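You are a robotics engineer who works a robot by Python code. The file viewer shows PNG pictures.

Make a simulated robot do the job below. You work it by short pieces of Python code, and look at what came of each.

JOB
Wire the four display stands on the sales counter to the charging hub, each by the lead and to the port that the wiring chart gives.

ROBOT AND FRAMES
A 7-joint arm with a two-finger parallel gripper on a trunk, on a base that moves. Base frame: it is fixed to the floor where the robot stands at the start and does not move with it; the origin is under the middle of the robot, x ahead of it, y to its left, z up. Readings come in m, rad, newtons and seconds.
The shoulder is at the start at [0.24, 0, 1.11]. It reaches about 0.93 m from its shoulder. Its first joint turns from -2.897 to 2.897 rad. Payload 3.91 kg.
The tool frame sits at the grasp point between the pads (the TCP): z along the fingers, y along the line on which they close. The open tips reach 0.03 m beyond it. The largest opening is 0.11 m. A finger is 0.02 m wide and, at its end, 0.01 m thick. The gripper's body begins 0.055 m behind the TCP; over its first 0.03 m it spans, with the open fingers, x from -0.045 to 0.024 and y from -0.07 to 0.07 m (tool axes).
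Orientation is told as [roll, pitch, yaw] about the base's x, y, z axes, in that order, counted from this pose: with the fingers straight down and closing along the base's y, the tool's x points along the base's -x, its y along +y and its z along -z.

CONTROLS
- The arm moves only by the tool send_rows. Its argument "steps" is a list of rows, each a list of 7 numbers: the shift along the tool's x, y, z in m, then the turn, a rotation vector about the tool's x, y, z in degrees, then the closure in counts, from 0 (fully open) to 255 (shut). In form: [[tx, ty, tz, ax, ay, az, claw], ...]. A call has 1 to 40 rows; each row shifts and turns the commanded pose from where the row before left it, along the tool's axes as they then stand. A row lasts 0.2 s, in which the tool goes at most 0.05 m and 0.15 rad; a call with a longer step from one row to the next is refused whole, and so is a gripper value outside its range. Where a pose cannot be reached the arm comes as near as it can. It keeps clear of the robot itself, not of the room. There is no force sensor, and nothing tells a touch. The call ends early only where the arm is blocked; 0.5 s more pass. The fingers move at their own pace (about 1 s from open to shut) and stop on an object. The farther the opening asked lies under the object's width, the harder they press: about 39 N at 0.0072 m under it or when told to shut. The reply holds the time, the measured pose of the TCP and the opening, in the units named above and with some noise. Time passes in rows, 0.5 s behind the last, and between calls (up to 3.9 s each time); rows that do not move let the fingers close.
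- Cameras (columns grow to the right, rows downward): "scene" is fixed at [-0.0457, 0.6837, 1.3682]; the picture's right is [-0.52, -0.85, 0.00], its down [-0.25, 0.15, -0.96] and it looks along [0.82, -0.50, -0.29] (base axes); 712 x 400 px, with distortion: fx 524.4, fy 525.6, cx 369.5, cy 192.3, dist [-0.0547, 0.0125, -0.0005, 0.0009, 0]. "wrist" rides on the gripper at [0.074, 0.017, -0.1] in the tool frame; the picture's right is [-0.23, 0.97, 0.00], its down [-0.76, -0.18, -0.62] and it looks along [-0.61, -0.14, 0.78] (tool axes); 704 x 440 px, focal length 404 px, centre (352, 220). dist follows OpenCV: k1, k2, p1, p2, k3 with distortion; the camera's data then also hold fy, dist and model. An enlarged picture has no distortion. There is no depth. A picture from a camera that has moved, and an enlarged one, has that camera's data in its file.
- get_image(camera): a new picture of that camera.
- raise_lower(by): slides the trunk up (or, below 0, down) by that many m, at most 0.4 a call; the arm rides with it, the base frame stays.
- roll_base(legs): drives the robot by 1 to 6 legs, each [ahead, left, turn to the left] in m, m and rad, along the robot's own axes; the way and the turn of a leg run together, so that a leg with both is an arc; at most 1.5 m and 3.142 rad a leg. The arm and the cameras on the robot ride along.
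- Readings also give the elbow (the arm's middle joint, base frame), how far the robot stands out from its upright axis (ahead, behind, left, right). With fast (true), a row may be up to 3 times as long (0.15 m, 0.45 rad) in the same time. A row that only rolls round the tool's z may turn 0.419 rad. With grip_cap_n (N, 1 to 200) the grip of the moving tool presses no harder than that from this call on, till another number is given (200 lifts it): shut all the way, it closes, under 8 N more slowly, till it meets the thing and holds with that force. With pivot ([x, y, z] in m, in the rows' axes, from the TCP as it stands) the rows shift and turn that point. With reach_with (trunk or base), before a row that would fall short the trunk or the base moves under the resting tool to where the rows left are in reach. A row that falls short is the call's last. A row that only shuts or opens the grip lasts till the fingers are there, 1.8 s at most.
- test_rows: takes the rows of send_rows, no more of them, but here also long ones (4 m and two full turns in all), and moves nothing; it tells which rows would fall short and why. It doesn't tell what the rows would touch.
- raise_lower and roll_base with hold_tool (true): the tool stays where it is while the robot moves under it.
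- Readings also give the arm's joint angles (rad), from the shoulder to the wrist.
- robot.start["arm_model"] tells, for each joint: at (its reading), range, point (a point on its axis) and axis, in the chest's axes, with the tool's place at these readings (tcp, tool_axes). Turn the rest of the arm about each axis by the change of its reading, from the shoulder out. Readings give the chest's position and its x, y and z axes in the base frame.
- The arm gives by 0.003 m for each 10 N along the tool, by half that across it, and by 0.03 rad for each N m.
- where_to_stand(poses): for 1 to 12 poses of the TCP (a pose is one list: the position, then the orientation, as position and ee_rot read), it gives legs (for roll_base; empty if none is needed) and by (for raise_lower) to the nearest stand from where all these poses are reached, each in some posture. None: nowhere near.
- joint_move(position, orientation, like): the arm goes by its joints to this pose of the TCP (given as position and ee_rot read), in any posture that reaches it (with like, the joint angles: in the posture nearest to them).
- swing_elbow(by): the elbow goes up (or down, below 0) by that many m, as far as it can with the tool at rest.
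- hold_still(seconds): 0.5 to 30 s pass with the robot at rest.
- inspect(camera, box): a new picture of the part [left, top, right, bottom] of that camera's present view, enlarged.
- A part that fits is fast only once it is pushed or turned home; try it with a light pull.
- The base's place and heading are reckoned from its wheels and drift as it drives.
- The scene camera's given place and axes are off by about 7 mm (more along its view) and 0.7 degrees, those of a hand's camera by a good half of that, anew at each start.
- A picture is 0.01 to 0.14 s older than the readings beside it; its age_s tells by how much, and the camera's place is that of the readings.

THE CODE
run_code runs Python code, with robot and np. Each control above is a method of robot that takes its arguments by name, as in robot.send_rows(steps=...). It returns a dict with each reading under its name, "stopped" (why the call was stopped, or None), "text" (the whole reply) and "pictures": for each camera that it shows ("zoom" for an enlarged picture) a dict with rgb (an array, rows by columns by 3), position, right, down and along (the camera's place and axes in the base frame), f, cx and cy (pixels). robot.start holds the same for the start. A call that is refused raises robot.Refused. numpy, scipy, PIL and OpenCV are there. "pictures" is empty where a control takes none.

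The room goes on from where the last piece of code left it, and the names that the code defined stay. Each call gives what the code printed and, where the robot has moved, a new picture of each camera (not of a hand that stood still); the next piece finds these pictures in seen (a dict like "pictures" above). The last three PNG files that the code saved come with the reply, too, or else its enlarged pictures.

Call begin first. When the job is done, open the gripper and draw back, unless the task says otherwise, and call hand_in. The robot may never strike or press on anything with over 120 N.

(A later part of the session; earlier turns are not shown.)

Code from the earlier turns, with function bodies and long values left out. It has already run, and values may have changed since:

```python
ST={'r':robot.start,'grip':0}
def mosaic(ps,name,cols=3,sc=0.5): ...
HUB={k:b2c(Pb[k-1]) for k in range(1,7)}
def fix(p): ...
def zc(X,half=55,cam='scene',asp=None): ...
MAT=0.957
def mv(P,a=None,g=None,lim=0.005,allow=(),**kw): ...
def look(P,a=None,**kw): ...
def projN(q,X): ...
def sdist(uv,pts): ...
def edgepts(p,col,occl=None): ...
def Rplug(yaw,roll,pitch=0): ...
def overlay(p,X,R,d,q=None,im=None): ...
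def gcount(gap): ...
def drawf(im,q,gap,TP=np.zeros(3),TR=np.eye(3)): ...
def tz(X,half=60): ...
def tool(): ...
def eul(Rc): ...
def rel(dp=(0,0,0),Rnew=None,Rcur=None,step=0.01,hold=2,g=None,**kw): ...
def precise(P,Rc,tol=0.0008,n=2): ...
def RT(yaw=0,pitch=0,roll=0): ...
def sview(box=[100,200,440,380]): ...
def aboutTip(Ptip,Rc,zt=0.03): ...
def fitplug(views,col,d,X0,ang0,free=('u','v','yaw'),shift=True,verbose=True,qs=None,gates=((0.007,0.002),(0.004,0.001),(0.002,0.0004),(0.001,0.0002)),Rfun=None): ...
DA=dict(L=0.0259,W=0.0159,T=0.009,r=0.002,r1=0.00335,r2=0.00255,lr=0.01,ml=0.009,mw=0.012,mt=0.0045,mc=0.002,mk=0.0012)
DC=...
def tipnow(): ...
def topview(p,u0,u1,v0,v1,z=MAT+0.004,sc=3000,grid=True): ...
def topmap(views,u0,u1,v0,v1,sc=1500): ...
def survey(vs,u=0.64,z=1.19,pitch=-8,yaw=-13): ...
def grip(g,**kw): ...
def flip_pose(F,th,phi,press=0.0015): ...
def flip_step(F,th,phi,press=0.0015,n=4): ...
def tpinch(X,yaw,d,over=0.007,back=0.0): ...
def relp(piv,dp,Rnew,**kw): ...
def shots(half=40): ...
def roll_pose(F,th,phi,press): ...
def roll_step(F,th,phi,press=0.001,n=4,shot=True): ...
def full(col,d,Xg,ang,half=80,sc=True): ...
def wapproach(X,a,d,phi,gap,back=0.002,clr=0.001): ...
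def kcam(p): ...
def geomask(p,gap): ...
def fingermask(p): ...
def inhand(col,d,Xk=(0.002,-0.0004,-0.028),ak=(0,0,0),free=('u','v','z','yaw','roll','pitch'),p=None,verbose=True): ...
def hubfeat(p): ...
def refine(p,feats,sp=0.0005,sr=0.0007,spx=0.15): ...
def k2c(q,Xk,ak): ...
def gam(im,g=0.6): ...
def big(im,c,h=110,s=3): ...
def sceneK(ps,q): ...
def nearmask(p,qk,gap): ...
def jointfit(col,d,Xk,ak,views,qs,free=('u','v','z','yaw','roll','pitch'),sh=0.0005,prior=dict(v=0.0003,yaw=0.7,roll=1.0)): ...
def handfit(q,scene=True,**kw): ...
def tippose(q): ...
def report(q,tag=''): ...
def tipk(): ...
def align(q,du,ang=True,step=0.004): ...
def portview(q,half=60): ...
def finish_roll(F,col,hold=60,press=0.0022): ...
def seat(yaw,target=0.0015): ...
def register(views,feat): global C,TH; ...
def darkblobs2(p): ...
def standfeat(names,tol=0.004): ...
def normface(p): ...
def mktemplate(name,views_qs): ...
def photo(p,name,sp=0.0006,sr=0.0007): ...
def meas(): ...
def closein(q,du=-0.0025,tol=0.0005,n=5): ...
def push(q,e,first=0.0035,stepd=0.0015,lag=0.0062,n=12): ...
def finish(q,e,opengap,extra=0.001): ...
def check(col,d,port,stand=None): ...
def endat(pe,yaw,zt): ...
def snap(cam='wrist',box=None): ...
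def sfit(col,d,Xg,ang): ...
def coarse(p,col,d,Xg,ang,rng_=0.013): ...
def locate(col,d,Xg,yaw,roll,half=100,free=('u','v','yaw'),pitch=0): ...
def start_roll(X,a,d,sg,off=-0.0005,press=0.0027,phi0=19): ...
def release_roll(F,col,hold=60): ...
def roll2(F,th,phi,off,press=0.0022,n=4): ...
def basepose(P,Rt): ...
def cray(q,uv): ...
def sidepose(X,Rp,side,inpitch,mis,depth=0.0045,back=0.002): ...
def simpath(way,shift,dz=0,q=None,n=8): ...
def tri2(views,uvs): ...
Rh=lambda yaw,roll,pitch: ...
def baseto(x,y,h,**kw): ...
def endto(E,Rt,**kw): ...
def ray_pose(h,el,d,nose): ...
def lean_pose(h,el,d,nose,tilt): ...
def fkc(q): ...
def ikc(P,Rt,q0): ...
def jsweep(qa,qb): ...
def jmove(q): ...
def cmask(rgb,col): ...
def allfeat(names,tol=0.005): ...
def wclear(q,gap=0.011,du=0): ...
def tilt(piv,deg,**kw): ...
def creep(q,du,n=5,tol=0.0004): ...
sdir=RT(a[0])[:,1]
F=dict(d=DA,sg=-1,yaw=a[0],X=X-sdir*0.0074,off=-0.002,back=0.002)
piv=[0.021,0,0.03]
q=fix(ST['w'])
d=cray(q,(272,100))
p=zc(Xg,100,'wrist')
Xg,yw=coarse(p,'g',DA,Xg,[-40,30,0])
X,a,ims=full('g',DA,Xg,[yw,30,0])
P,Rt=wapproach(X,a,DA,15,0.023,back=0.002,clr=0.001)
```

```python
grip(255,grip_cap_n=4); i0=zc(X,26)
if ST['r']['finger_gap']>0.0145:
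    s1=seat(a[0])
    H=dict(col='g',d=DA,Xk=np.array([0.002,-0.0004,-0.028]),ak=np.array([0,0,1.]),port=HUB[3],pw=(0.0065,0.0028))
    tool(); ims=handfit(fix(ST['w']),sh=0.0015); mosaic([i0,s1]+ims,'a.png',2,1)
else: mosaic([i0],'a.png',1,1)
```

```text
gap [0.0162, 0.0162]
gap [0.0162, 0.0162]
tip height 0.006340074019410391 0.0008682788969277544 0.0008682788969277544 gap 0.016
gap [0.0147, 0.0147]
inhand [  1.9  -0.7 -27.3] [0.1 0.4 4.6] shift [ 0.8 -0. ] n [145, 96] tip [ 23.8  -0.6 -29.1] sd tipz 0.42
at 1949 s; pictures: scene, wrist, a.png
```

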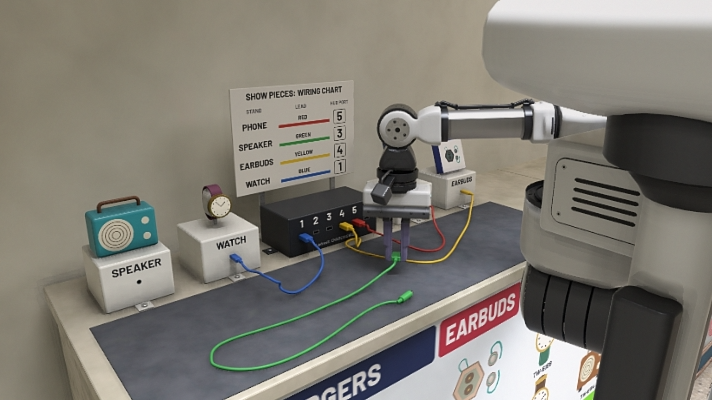

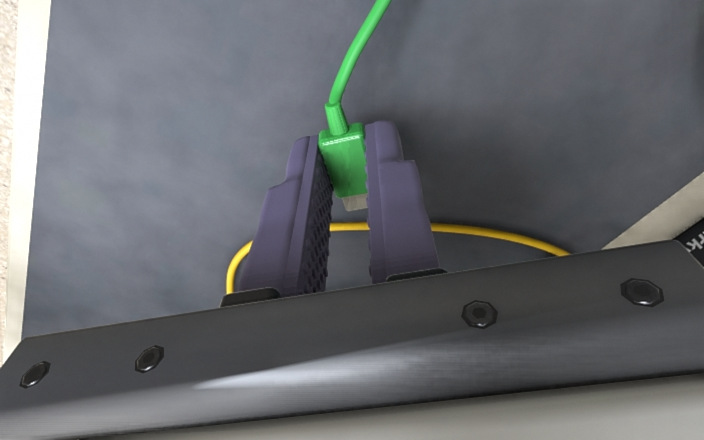

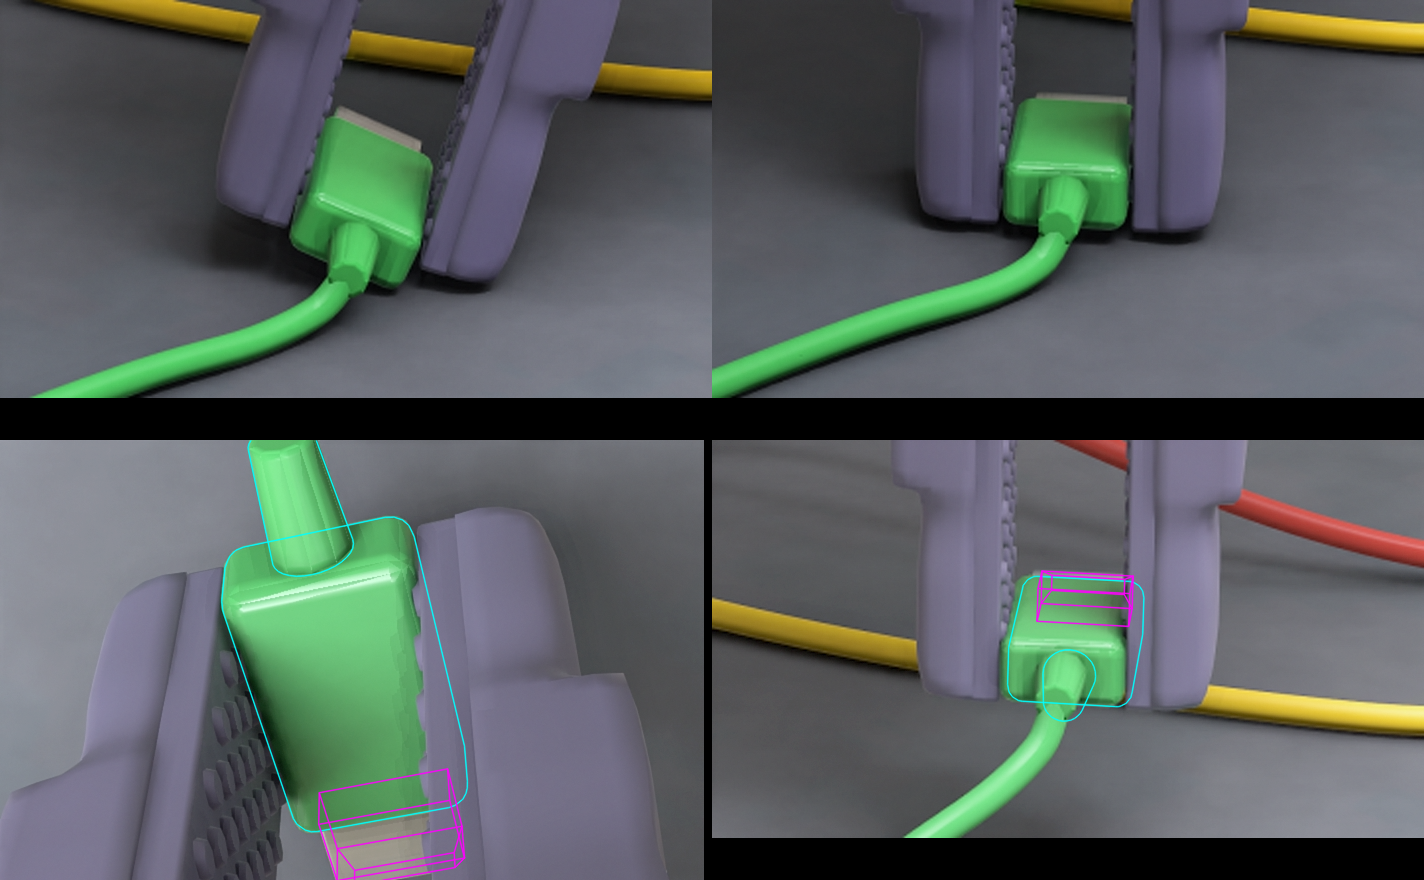

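```python
R2=RT(-15,2); mv(aboutTip(np.array([0.73,0.115,0.998]),R2),R2,step=0.01)
R2=RT(0,4.5); look(aboutTip(np.array([0.785,0.113,0.995]),R2),R2,step=0.01); i0=zc([0.72,0.2,0.98],130)
R3=RT(0,18); V=[look(aboutTip(np.array([0.785,0.115,1.0]),R3),R3,step=0.01)]
R3=RT(0,24); V.append(look(aboutTip(np.array([0.79,0.118,1.005]),R3),R3,step=0.01))
print([[f[2] for f in hubfeat(p)] for p in V]); register(V,hubfeat)
look(aboutTip(np.array([0.80,HUB[3][1]+0.001,0.994]),R2),R2,step=0.01)
q=meas(); report(q); align(q,-0.013); q=meas(); ims=handfit(q); report(q); mosaic([i0]+ims+[portview(q)],'a.png',2,1)
```

```text
[['p6'], ['p6', 'd1', 'd6']]
feats [1, 3] shift mm [ 1.  -0.5 -0.6] yaw deg 0.06 sd [0.0004 0.0004 0.0005 0.0023]
 tip-port mm [-25.34   0.99   1.14] roll/pitch/yaw [0.2 0.1 0.1] ['p6'] gap 0.0147
inhand [  1.6  -0.6 -26.8] [-0.2 -0.3  5.3] shift [0.  0.5] n [144, 79] tip [ 23.4  -0.7 -28.8] sd tipz 0.28
 tip-port mm [-13.34  -0.8   -0.56] roll/pitch/yaw [-0.4  0.8 -0.2] ['p6'] gap 0.0147
at 1958 s; pictures: scene, wrist, a.png
```

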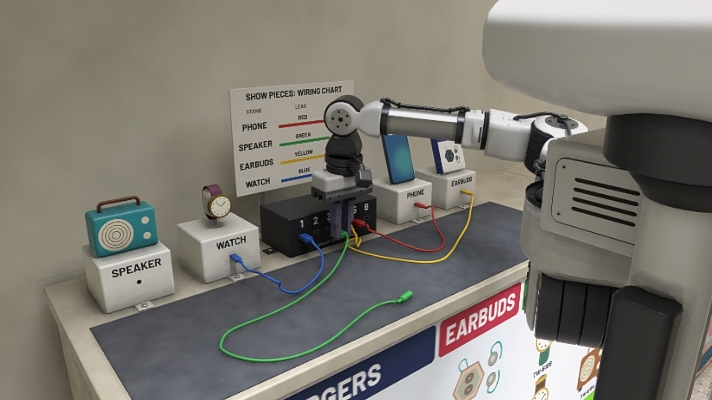

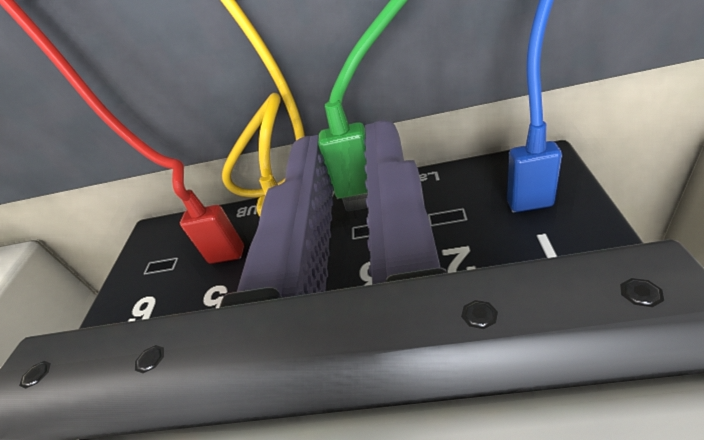

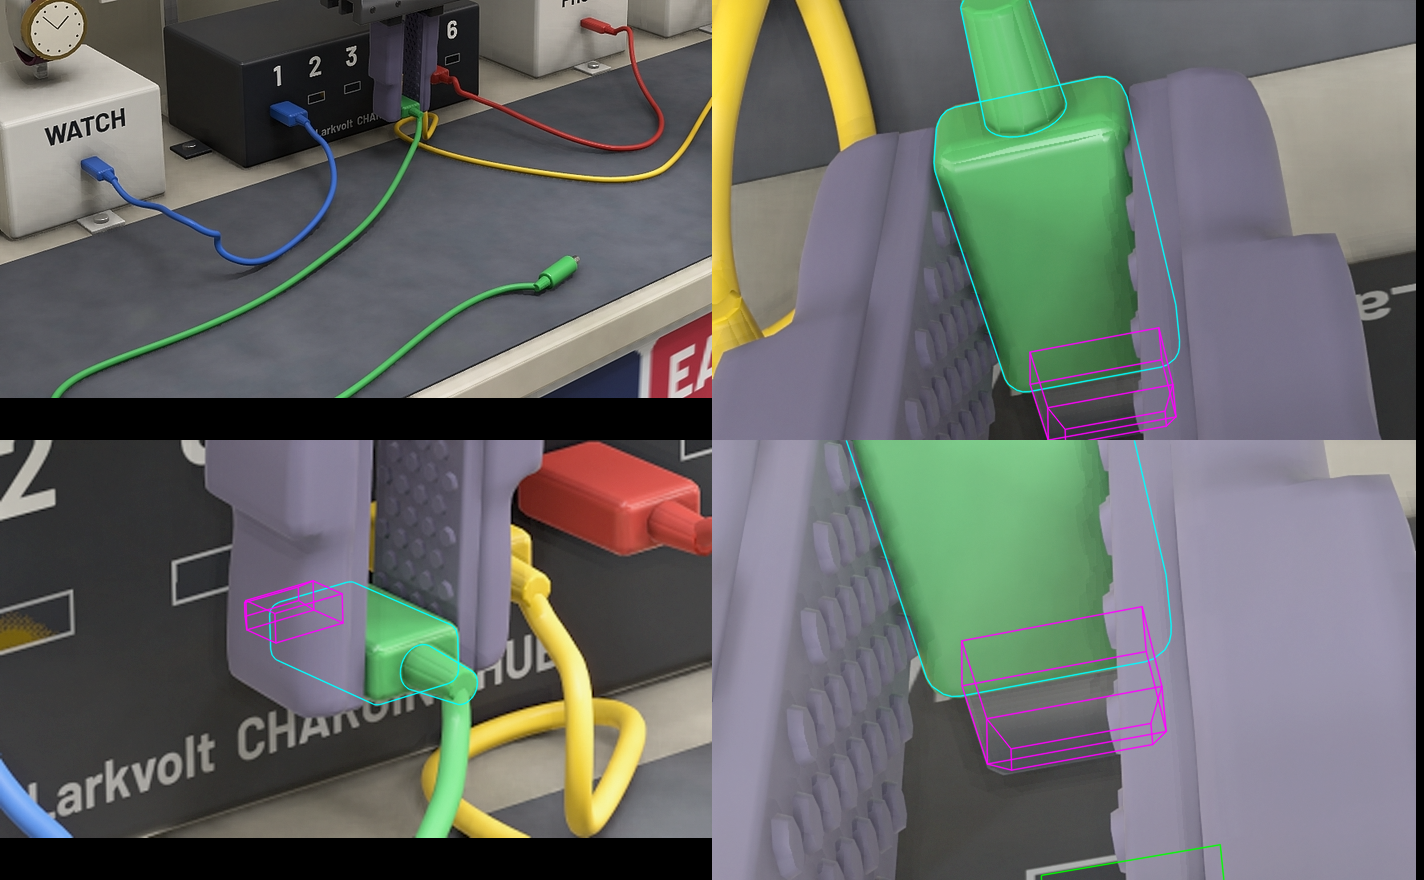

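```python
align(q,-0.009); q=meas(); ims=handfit(q); report(q)
q,e=closein(q,tol=0.0006)
mosaic([portview(q),zc(HUB[3]+[-0.008,0,0],26)],'a.png',2,1)
```

```text
inhand [  1.6  -0.6 -26.9] [-0.2 -0.4  5.5] shift [-0.1  0.5] n [143, 78] tip [ 23.5  -0.7 -29. ] sd tipz 0.28
 tip-port mm [-8.65 -0.63  0.83] roll/pitch/yaw [-0.4  0.2 -0.2] ['p2', 'p6', 'd6'] gap 0.0147
 tip-port mm [-6.54  0.63  1.37] roll/pitch/yaw [-0.  -0.1  0.3] ['p6', 'd6'] gap 0.0147
 tip-port mm [-2.26  0.09 -2.11] roll/pitch/yaw [-0.1 -0.1  0.3] ['p6', 'd6'] gap 0.0147
 tip-port mm [-3.04 -0.35 -0.7 ] roll/pitch/yaw [-0.  -0.1  0.3] ['p2', 'p6', 'd6'] gap 0.0147
 tip-port mm [-1.64 -0.38  0.66] roll/pitch/yaw [-0.1 -0.2  0.3] ['p2', 'p6', 'd6'] gap 0.0147
 tip-port mm [-3.01 -0.37  0.4 ] roll/pitch/yaw [-0.1 -0.1  0.2] ['p2', 'p6', 'd6'] gap 0.0147
at 1964 s; pictures: scene, wrist, a.png
```

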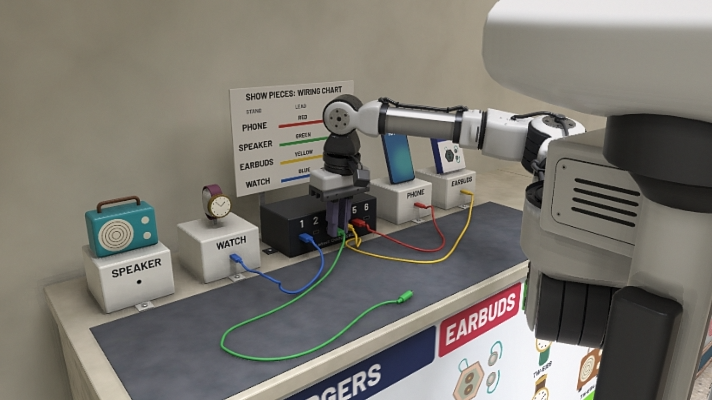

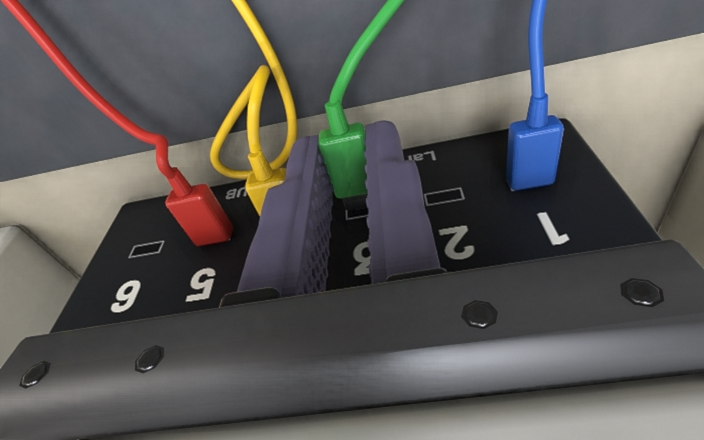

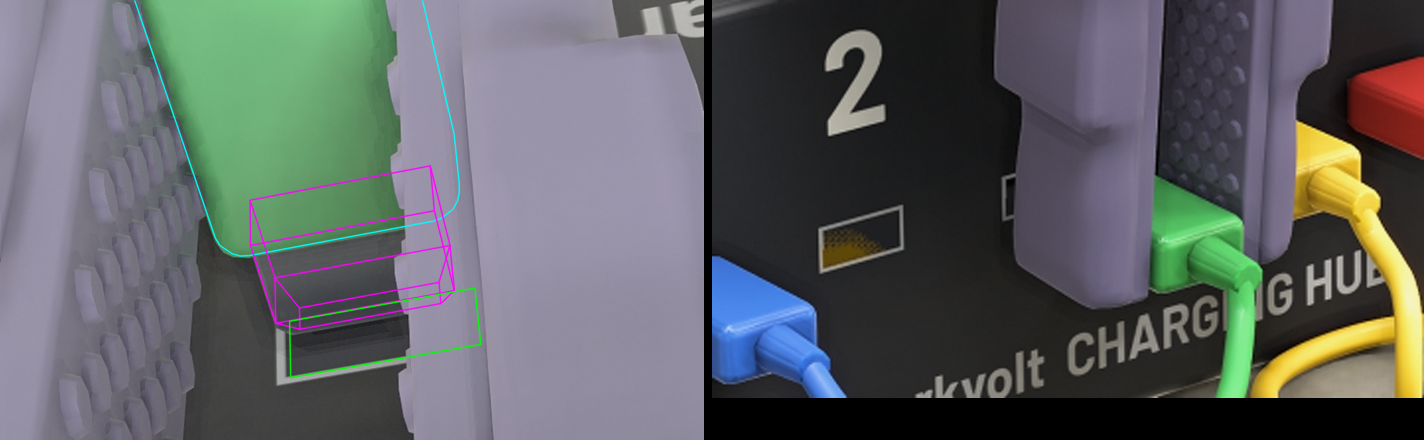

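```python
q,e=push(q,e,first=0.0042)
mosaic([portview(q),zc(HUB[3]+[-0.008,0,0],26)],'a.png',2,1)
```

```text
cmd 1.2 tip-port mm [0.31 0.55 0.42] roll/pitch/yaw [-0.1 -0.1  0.3] ['p6', 'd5', 'd6'] gap 0.0147
cmd 2.7 tip-port mm [1.52 0.58 0.49] roll/pitch/yaw [-0.  -0.1  0.3] ['p6', 'd6'] gap 0.0147
cmd 4.2 tip-port mm [ 2.44  0.32 -0.98] roll/pitch/yaw [-0.1  0.2  0.3] ['p6', 'd6'] gap 0.0147
cmd 5.7 tip-port mm [ 2.96  0.36 -0.9 ] roll/pitch/yaw [-0.2  0.4  0.3] ['p6', 'd6'] gap 0.0147
cmd 7.2 tip-port mm [ 4.76 -0.05 -0.94] roll/pitch/yaw [-0.2  0.6  0.2] ['p2', 'p6', 'd6'] gap 0.0147
cmd 8.7 tip-port mm [ 5.21 -0.07 -0.83] roll/pitch/yaw [-0.1  0.6  0.3] ['p2', 'p6', 'd6'] gap 0.0147
cmd 10.2 tip-port mm [ 7.35 -0.06 -0.82] roll/pitch/yaw [-0.   0.5  0.3] ['p2', 'p6', 'd6'] gap 0.0147
cmd 11.7 tip-port mm [ 8.92 -0.04 -0.79] roll/pitch/yaw [-0.1  0.5  0.2] ['p2', 'p6', 'd6'] gap 0.0147
cmd 13.2 tip-port mm [ 9.37 -0.02 -0.8 ] roll/pitch/yaw [-0.1  0.6  0.1] ['p2', 'p6', 'd6'] gap 0.0147
cmd 14.7 tip-port mm [ 9.44 -0.04 -0.48] roll/pitch/yaw [0.2 0.6 0.2] ['p2', 'p6'] gap 0.0147
cmd 16.2 tip-port mm [ 9.65 -0.01 -0.78] roll/pitch/yaw [ 0.2  0.6 -0.1] ['p2', 'p6', 'd6'] gap 0.0147
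at 1975 s; pictures: scene, wrist, a.png
```

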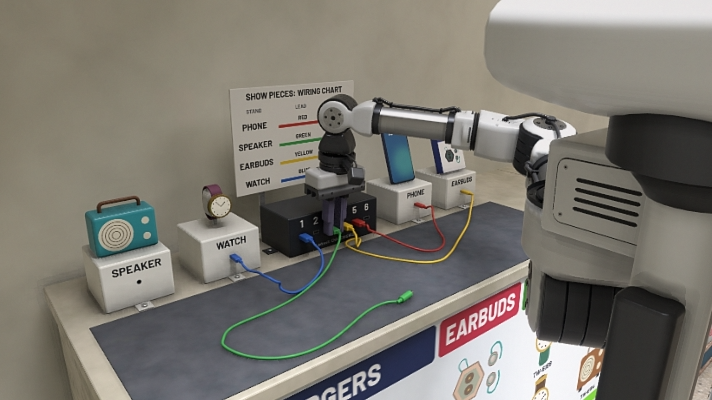

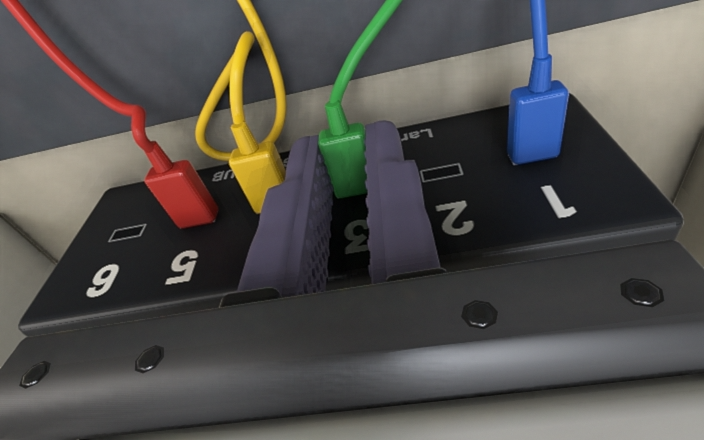

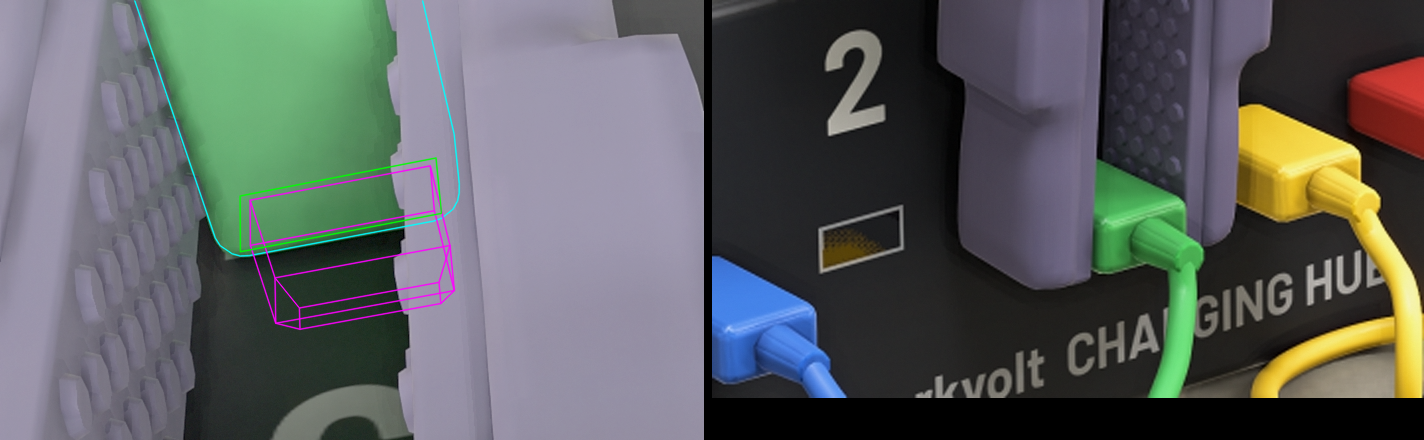

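```python
ims=finish(q,e,0.0205,extra=0)
mv([0.72,0.13,1.08],(0,0,0)); mv([0.61,0.15,1.06],(50,0,0)); grip(gcount(0.04))
look([0.594,0.148,1.02],(100,0,0)); print(ST['r']['joint angles'])
v1=zc([0.594,0.148,MAT+0.006],90,'wrist'); s1=zc([0.594,0.148,MAT+0.006],28)
mosaic(ims+[v1,s1],'a.png',2,1)
```

```text
eased tip-port mm [ 9.66 -0.01 -0.74] roll/pitch/yaw [ 0.2 -0.4 -0. ] ['p2', 'p6', 'd6'] gap 0.0148
pull tip-port mm [ 9.51 -0.01 -0.63] roll/pitch/yaw [ 0.3 -0.6  0. ] ['p2', 'p6', 'd6'] gap 0.015
gap [0.0209, 0.0209]
gap [0.0699, 0.0699]
g X [0.8373 0.1101 0.9942] yaw/roll/pitch [0. 0. 0.] {} rms mm 0.116 [374] []
body front to face mm 0.02 ['p2']
gap [0.04, 0.04]
[1.36, 1.681, -1.244, 2.384, 1.883, -1.707, -0.691]
at 1993 s; pictures: scene, wrist, a.png
```

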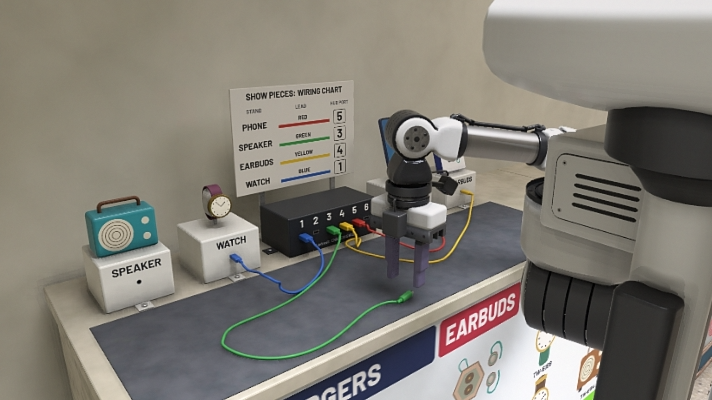

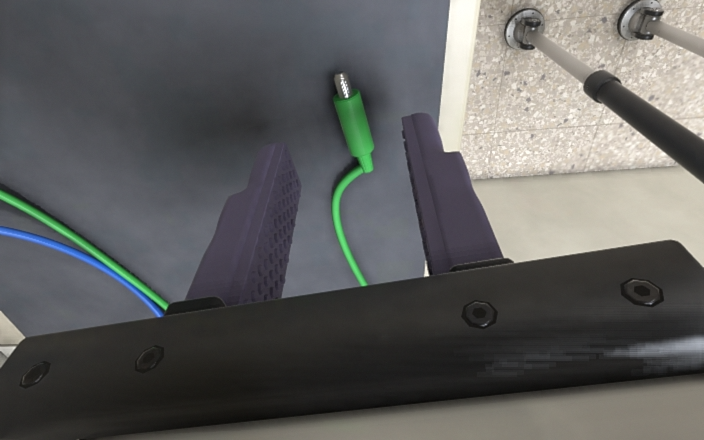

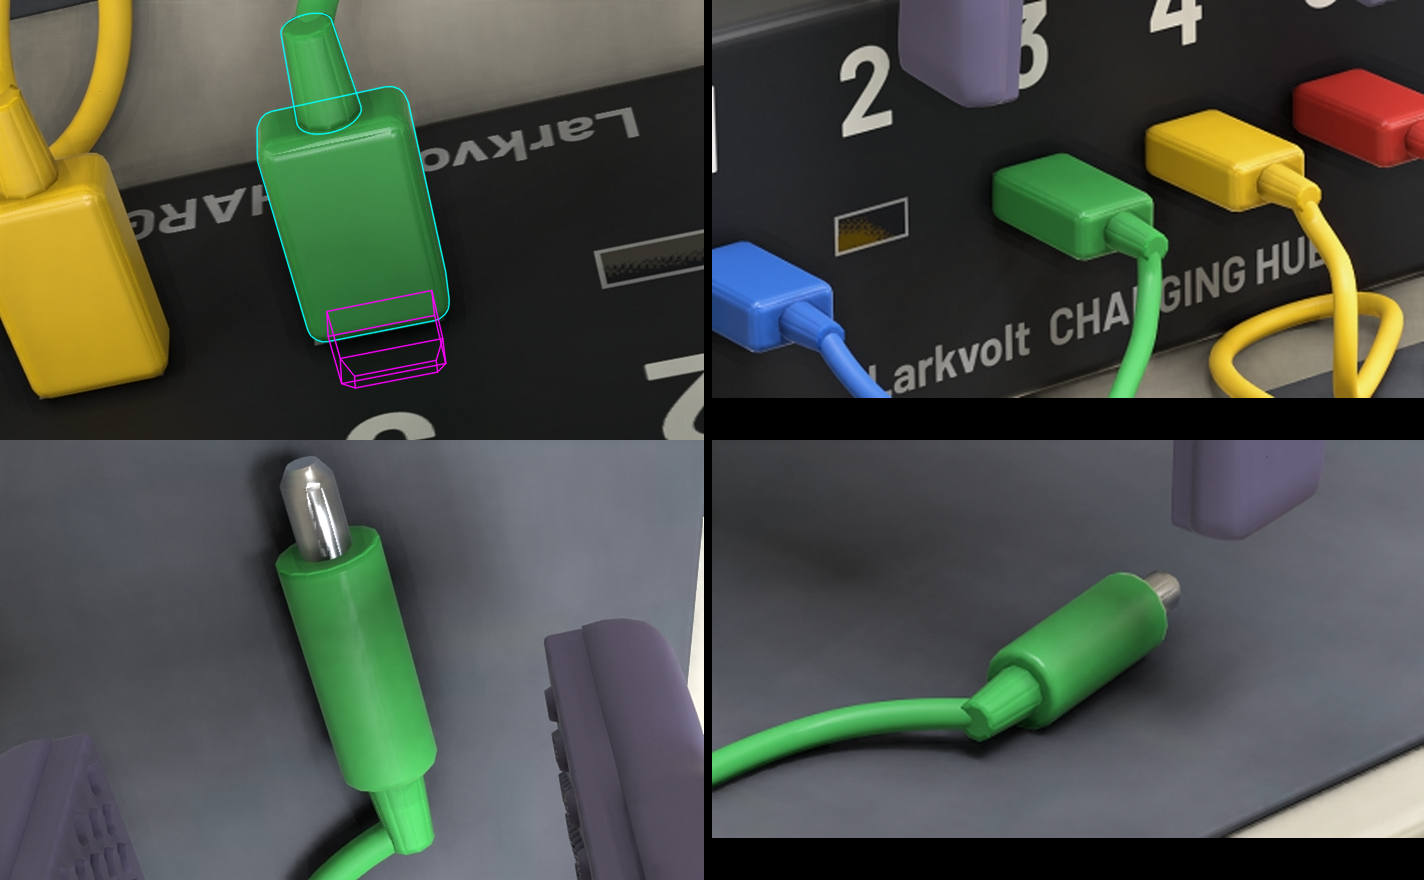

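```python
look([0.60,0.148,1.02],(10,0,0)); v2=zc([0.594,0.148,MAT+0.006],100,'wrist')
mosaic([v2],'a.png',1,1)
```

```text
at 1997 s; pictures: scene, wrist, a.png
```

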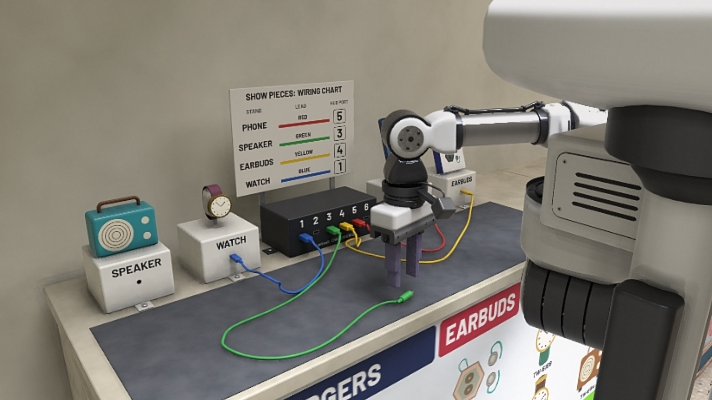

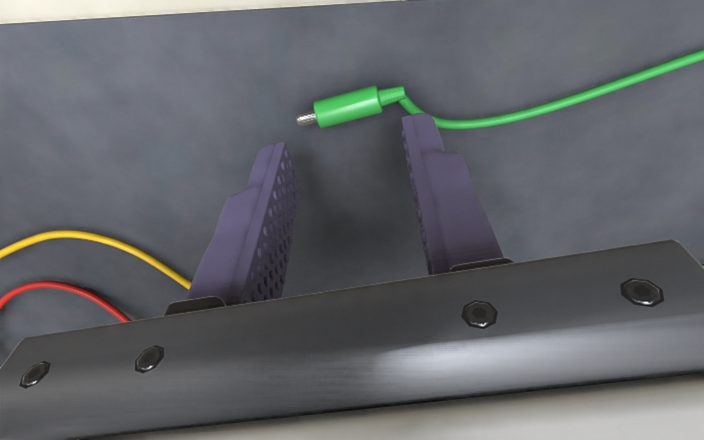

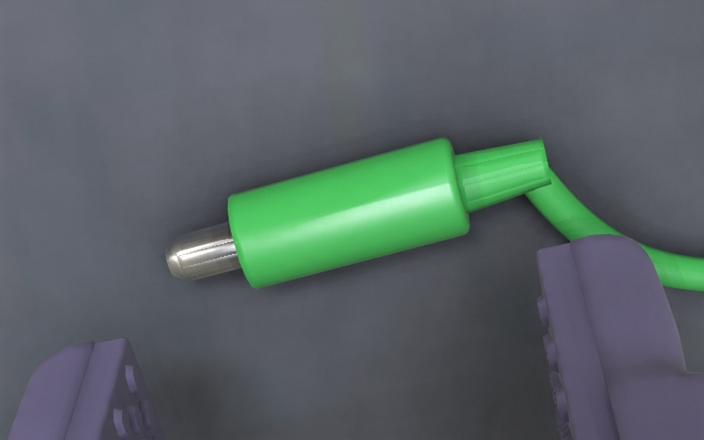

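```python
DB=dict(DC,round=True,L=.026,W=.011,T=.011,ml=.009,mw=.0055,mt=.0055,mc=.0015,mk=.0012)
X,a,dd=fitplug([v1,v2],'g',DB,np.array([0.594,0.148,MAT+0.0055]),[-80,0,0],free=('u','v','z','yaw','L','W'))
mosaic([overlay(v1,X,Rplug(*a),dd),overlay(v2,X,Rplug(*a),dd),v1,v2],'a.png',2,1)
```

```text
g X [0.5933 0.1486 0.9622] yaw/roll/pitch [-77.4   0.    0. ] {'L': 25.87, 'W': 10.76} rms mm 0.157 [318, 341] [ 1.1 -0.2]
at 1997 s; pictures: a.png
```

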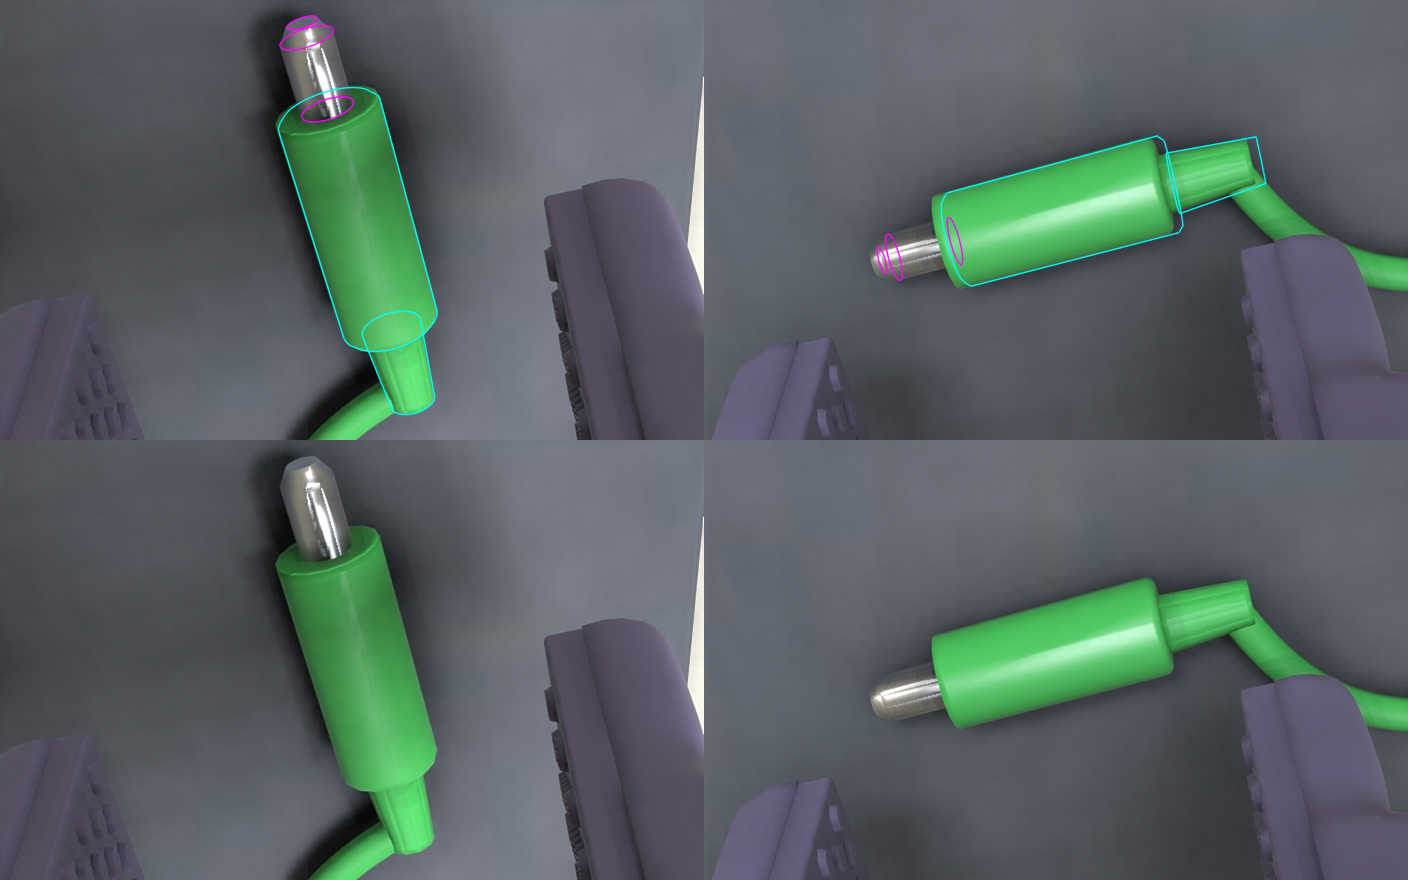

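```python
DB.update(L=0.0259,W=0.0109,T=0.0109,mw=0.0054,mt=0.0054,mc=0.0018,mk=0.0012)
XB,aB=X.copy(),np.array(a)
grip(gcount(0.07))
r=look([0.66,0.28,1.20],[0,0,0]) 
tool()
mosaic([topview(ST['w'],0.52,0.92,-0.02,0.62)],'a.png',1,1)
```

```text
gap [0.0699, 0.0699]
at 2001 s; pictures: scene, wrist, a.png
```

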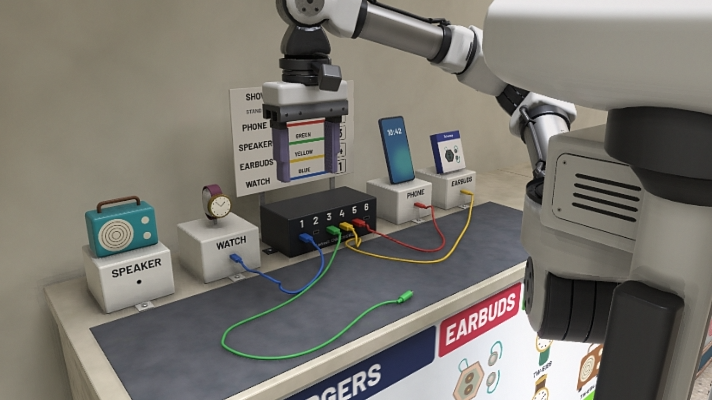

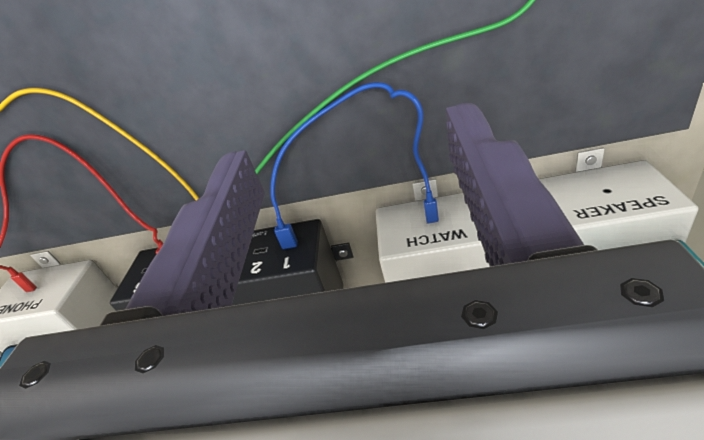

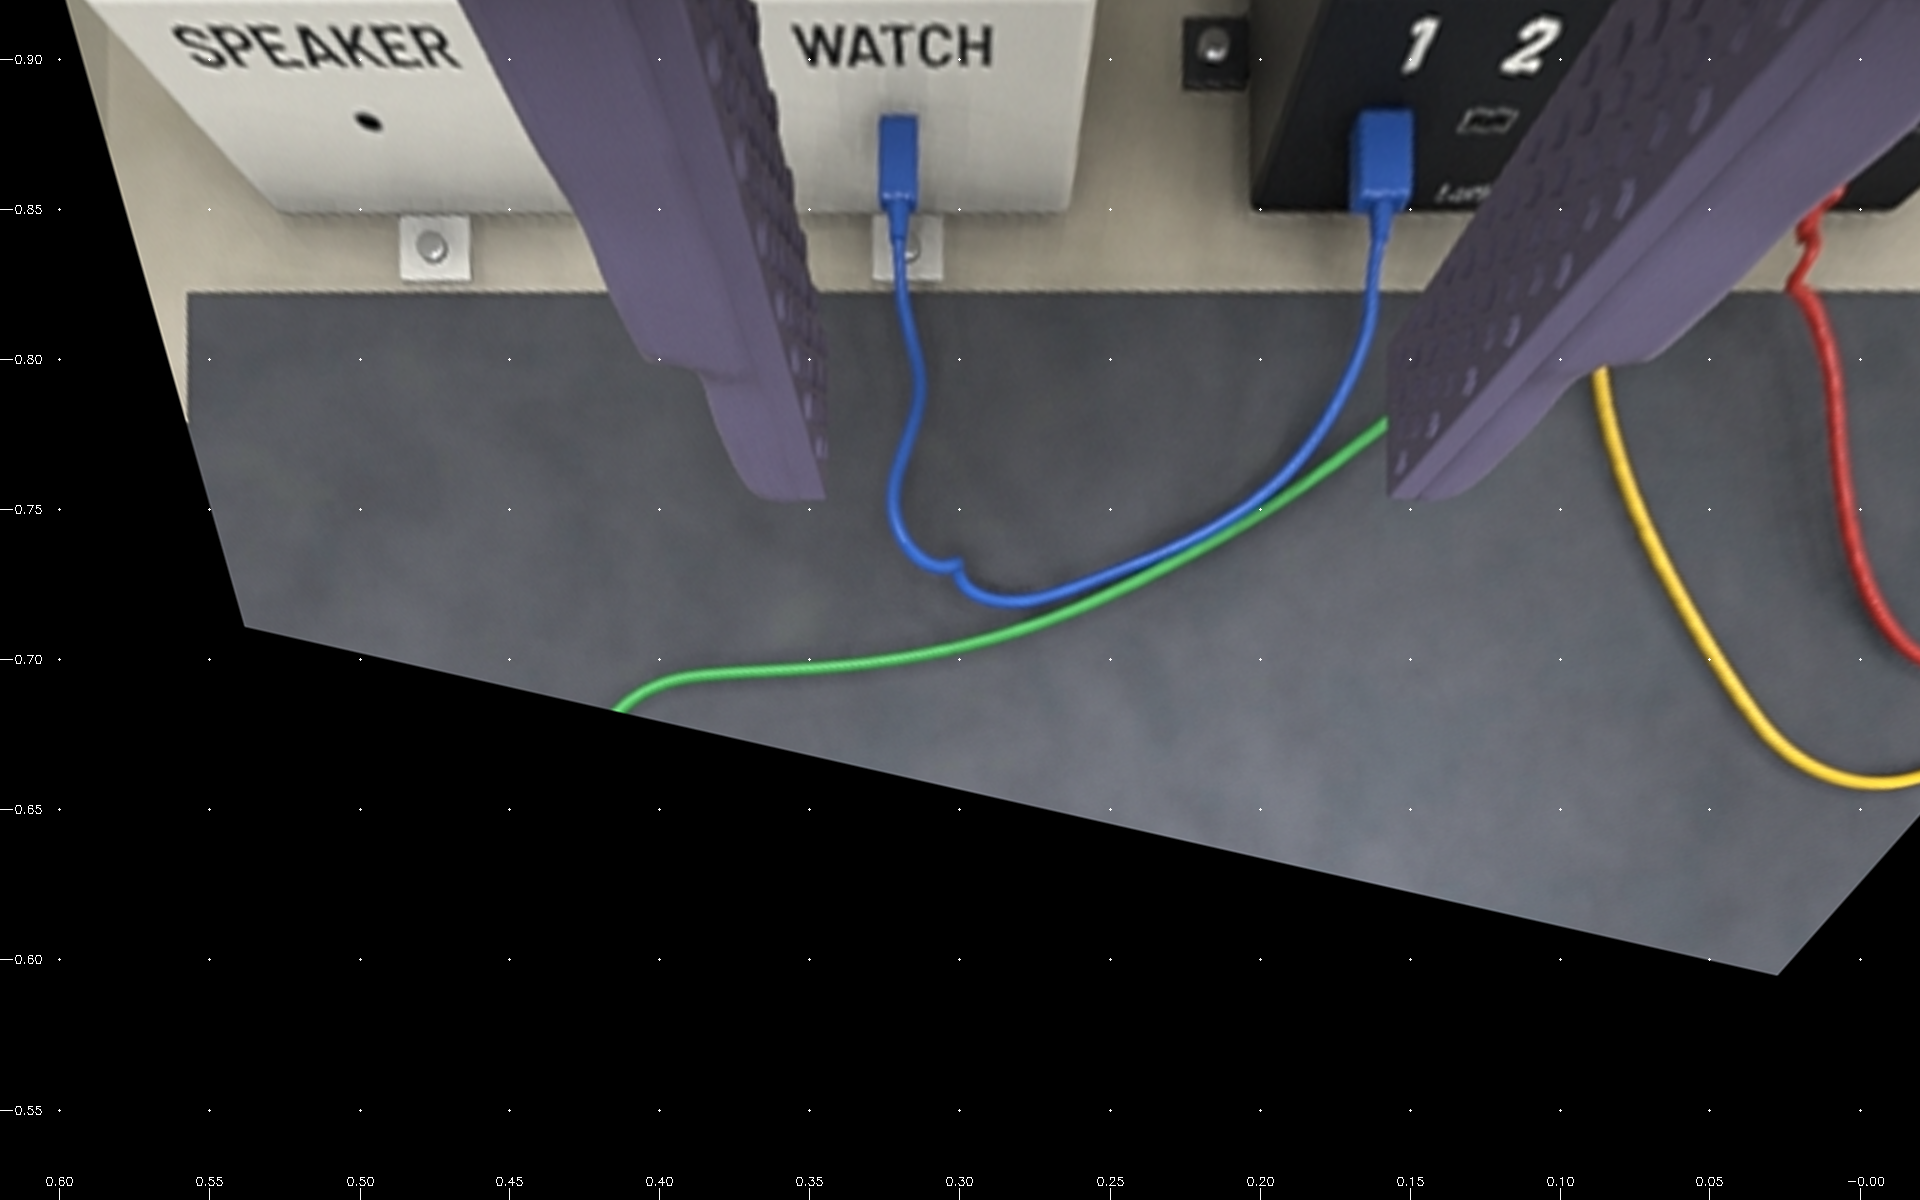

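```python
ps=zc(np.array([0.69,0.31,MAT]),160)
mosaic([topview(ps,0.52,0.90,0.0,0.60,sc=2200)],'a.png',1,1)
```

```text
at 2001 s; pictures: a.png
```

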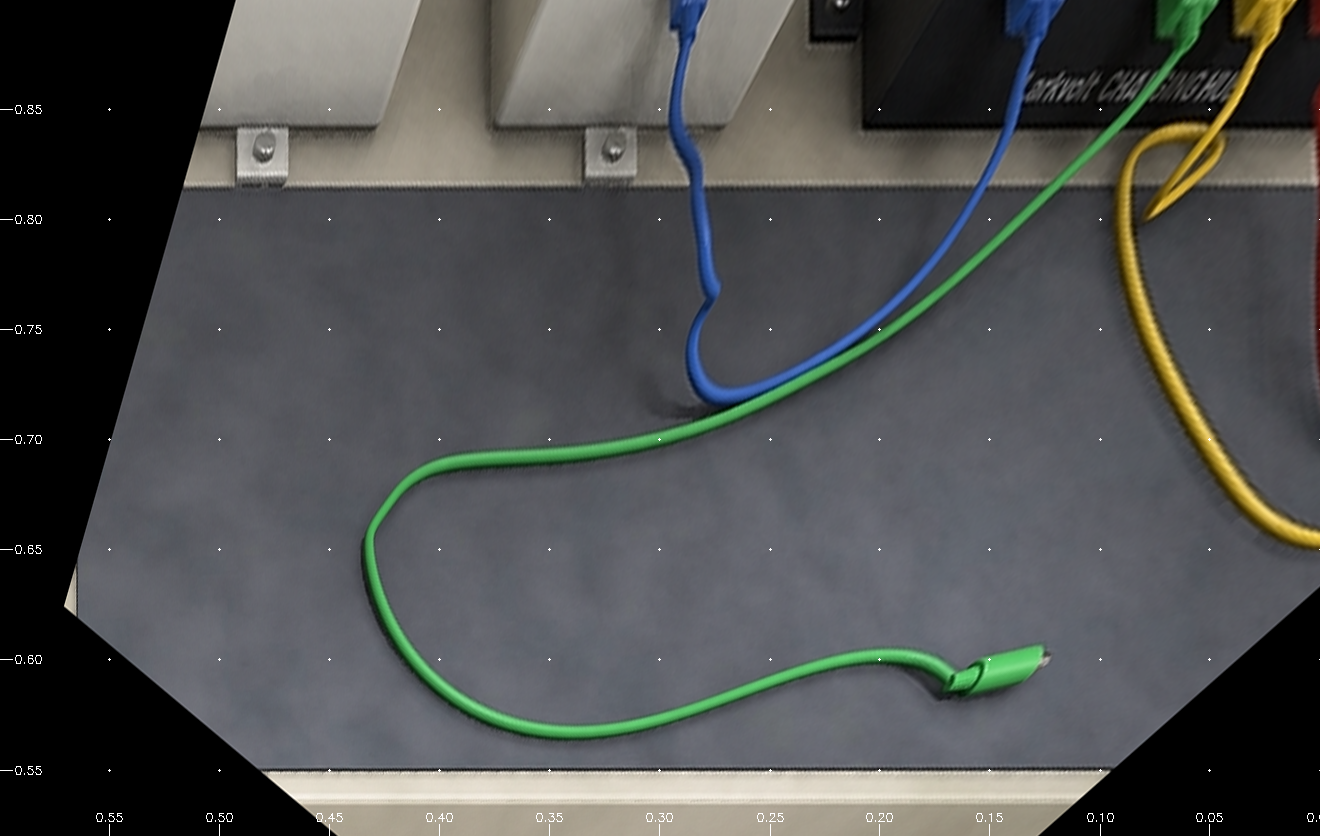

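```python
grip(gcount(0.04))
mv([0.60,0.15,1.10],[50,0,0]); look([0.596,0.149,1.015],[103,0,0])
X,a,im=locate('g',DB,XB,-77.4,0)
Rt=tpinch(X,a[0]+180,DB,over=0.008,back=0.0)
print(ST['r']['finger_gap'])
s1=zc(tipnow(),40)
rel([0,0,0.004],step=0.002)
# pivot about the end of the relief (reversed pinch: relief is toward -x of tool)
relp([-0.023,0,0.03],[0.035,0.012,0],RT(a[0]+180-55))
tool()
s2=zc(tipnow(),60)
mosaic([im,s1,s2,ST['w']],'a.png',2,1)
```

```text
gap [0.04, 0.04]
g X [0.5923 0.148  0.9622] yaw/roll/pitch [-77.4   0.    0. ] {} rms mm 0.166 [289] []
tool [0.5918 0.1482 1.004 ] [ -0.37   0.07 102.41] err mm [ 0.5 -0.2  0.9]
tool [0.5927 0.1471 0.9894] [  0.23   0.08 102.41] err mm [-0.3  0.9  0.5]
gap [0.0096, 0.0096]
0.0096
at 2018 s; pictures: scene, wrist, a.png
```

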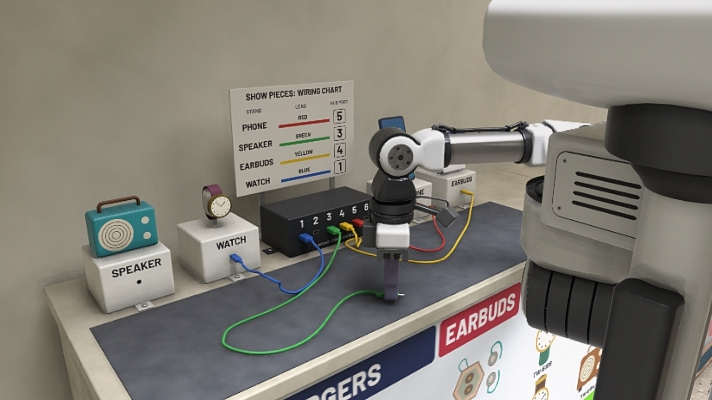

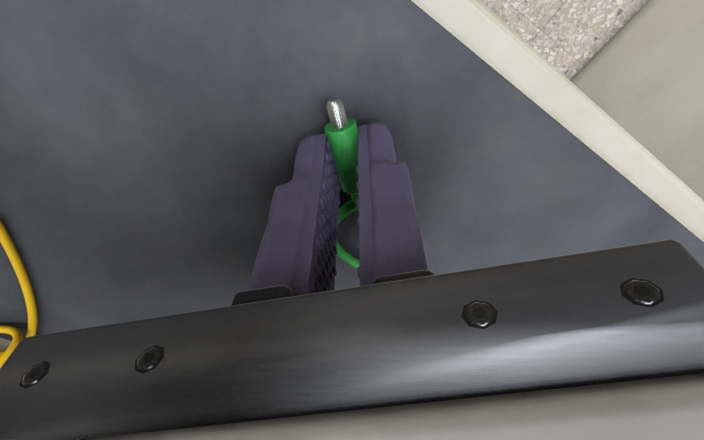

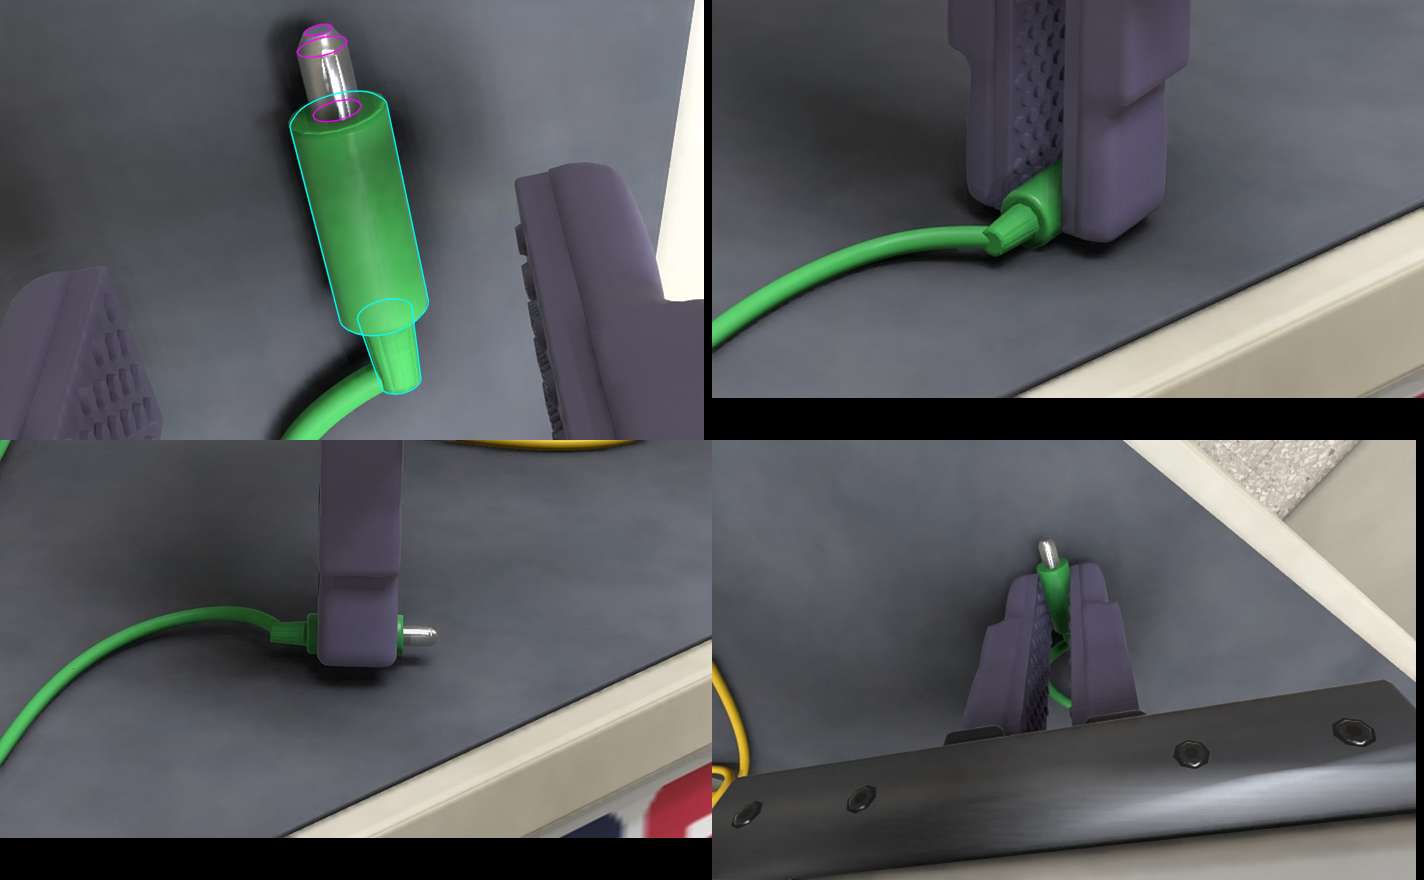

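```python
s0=zc(tipnow(),22)
relp([-0.023,0,0.03],[0.005,0.02,0],RT(27))
rel([0,0,-0.0038],step=0.002)
t=tipnow(); print(t)
grip(gcount(0.016)); s1=zc(t,50)
grip(gcount(0.04)); rel([0,0,0.03],step=0.006); tool()
s2=zc(t,50)
mosaic([s0,s1,s2,ST['w']],'a.png',2,1)
```

```text
[0.6077 0.1926 0.9611]
gap [0.0156, 0.0156]
gap [0.0406, 0.0406]
at 2025 s; pictures: scene, wrist, a.png
```

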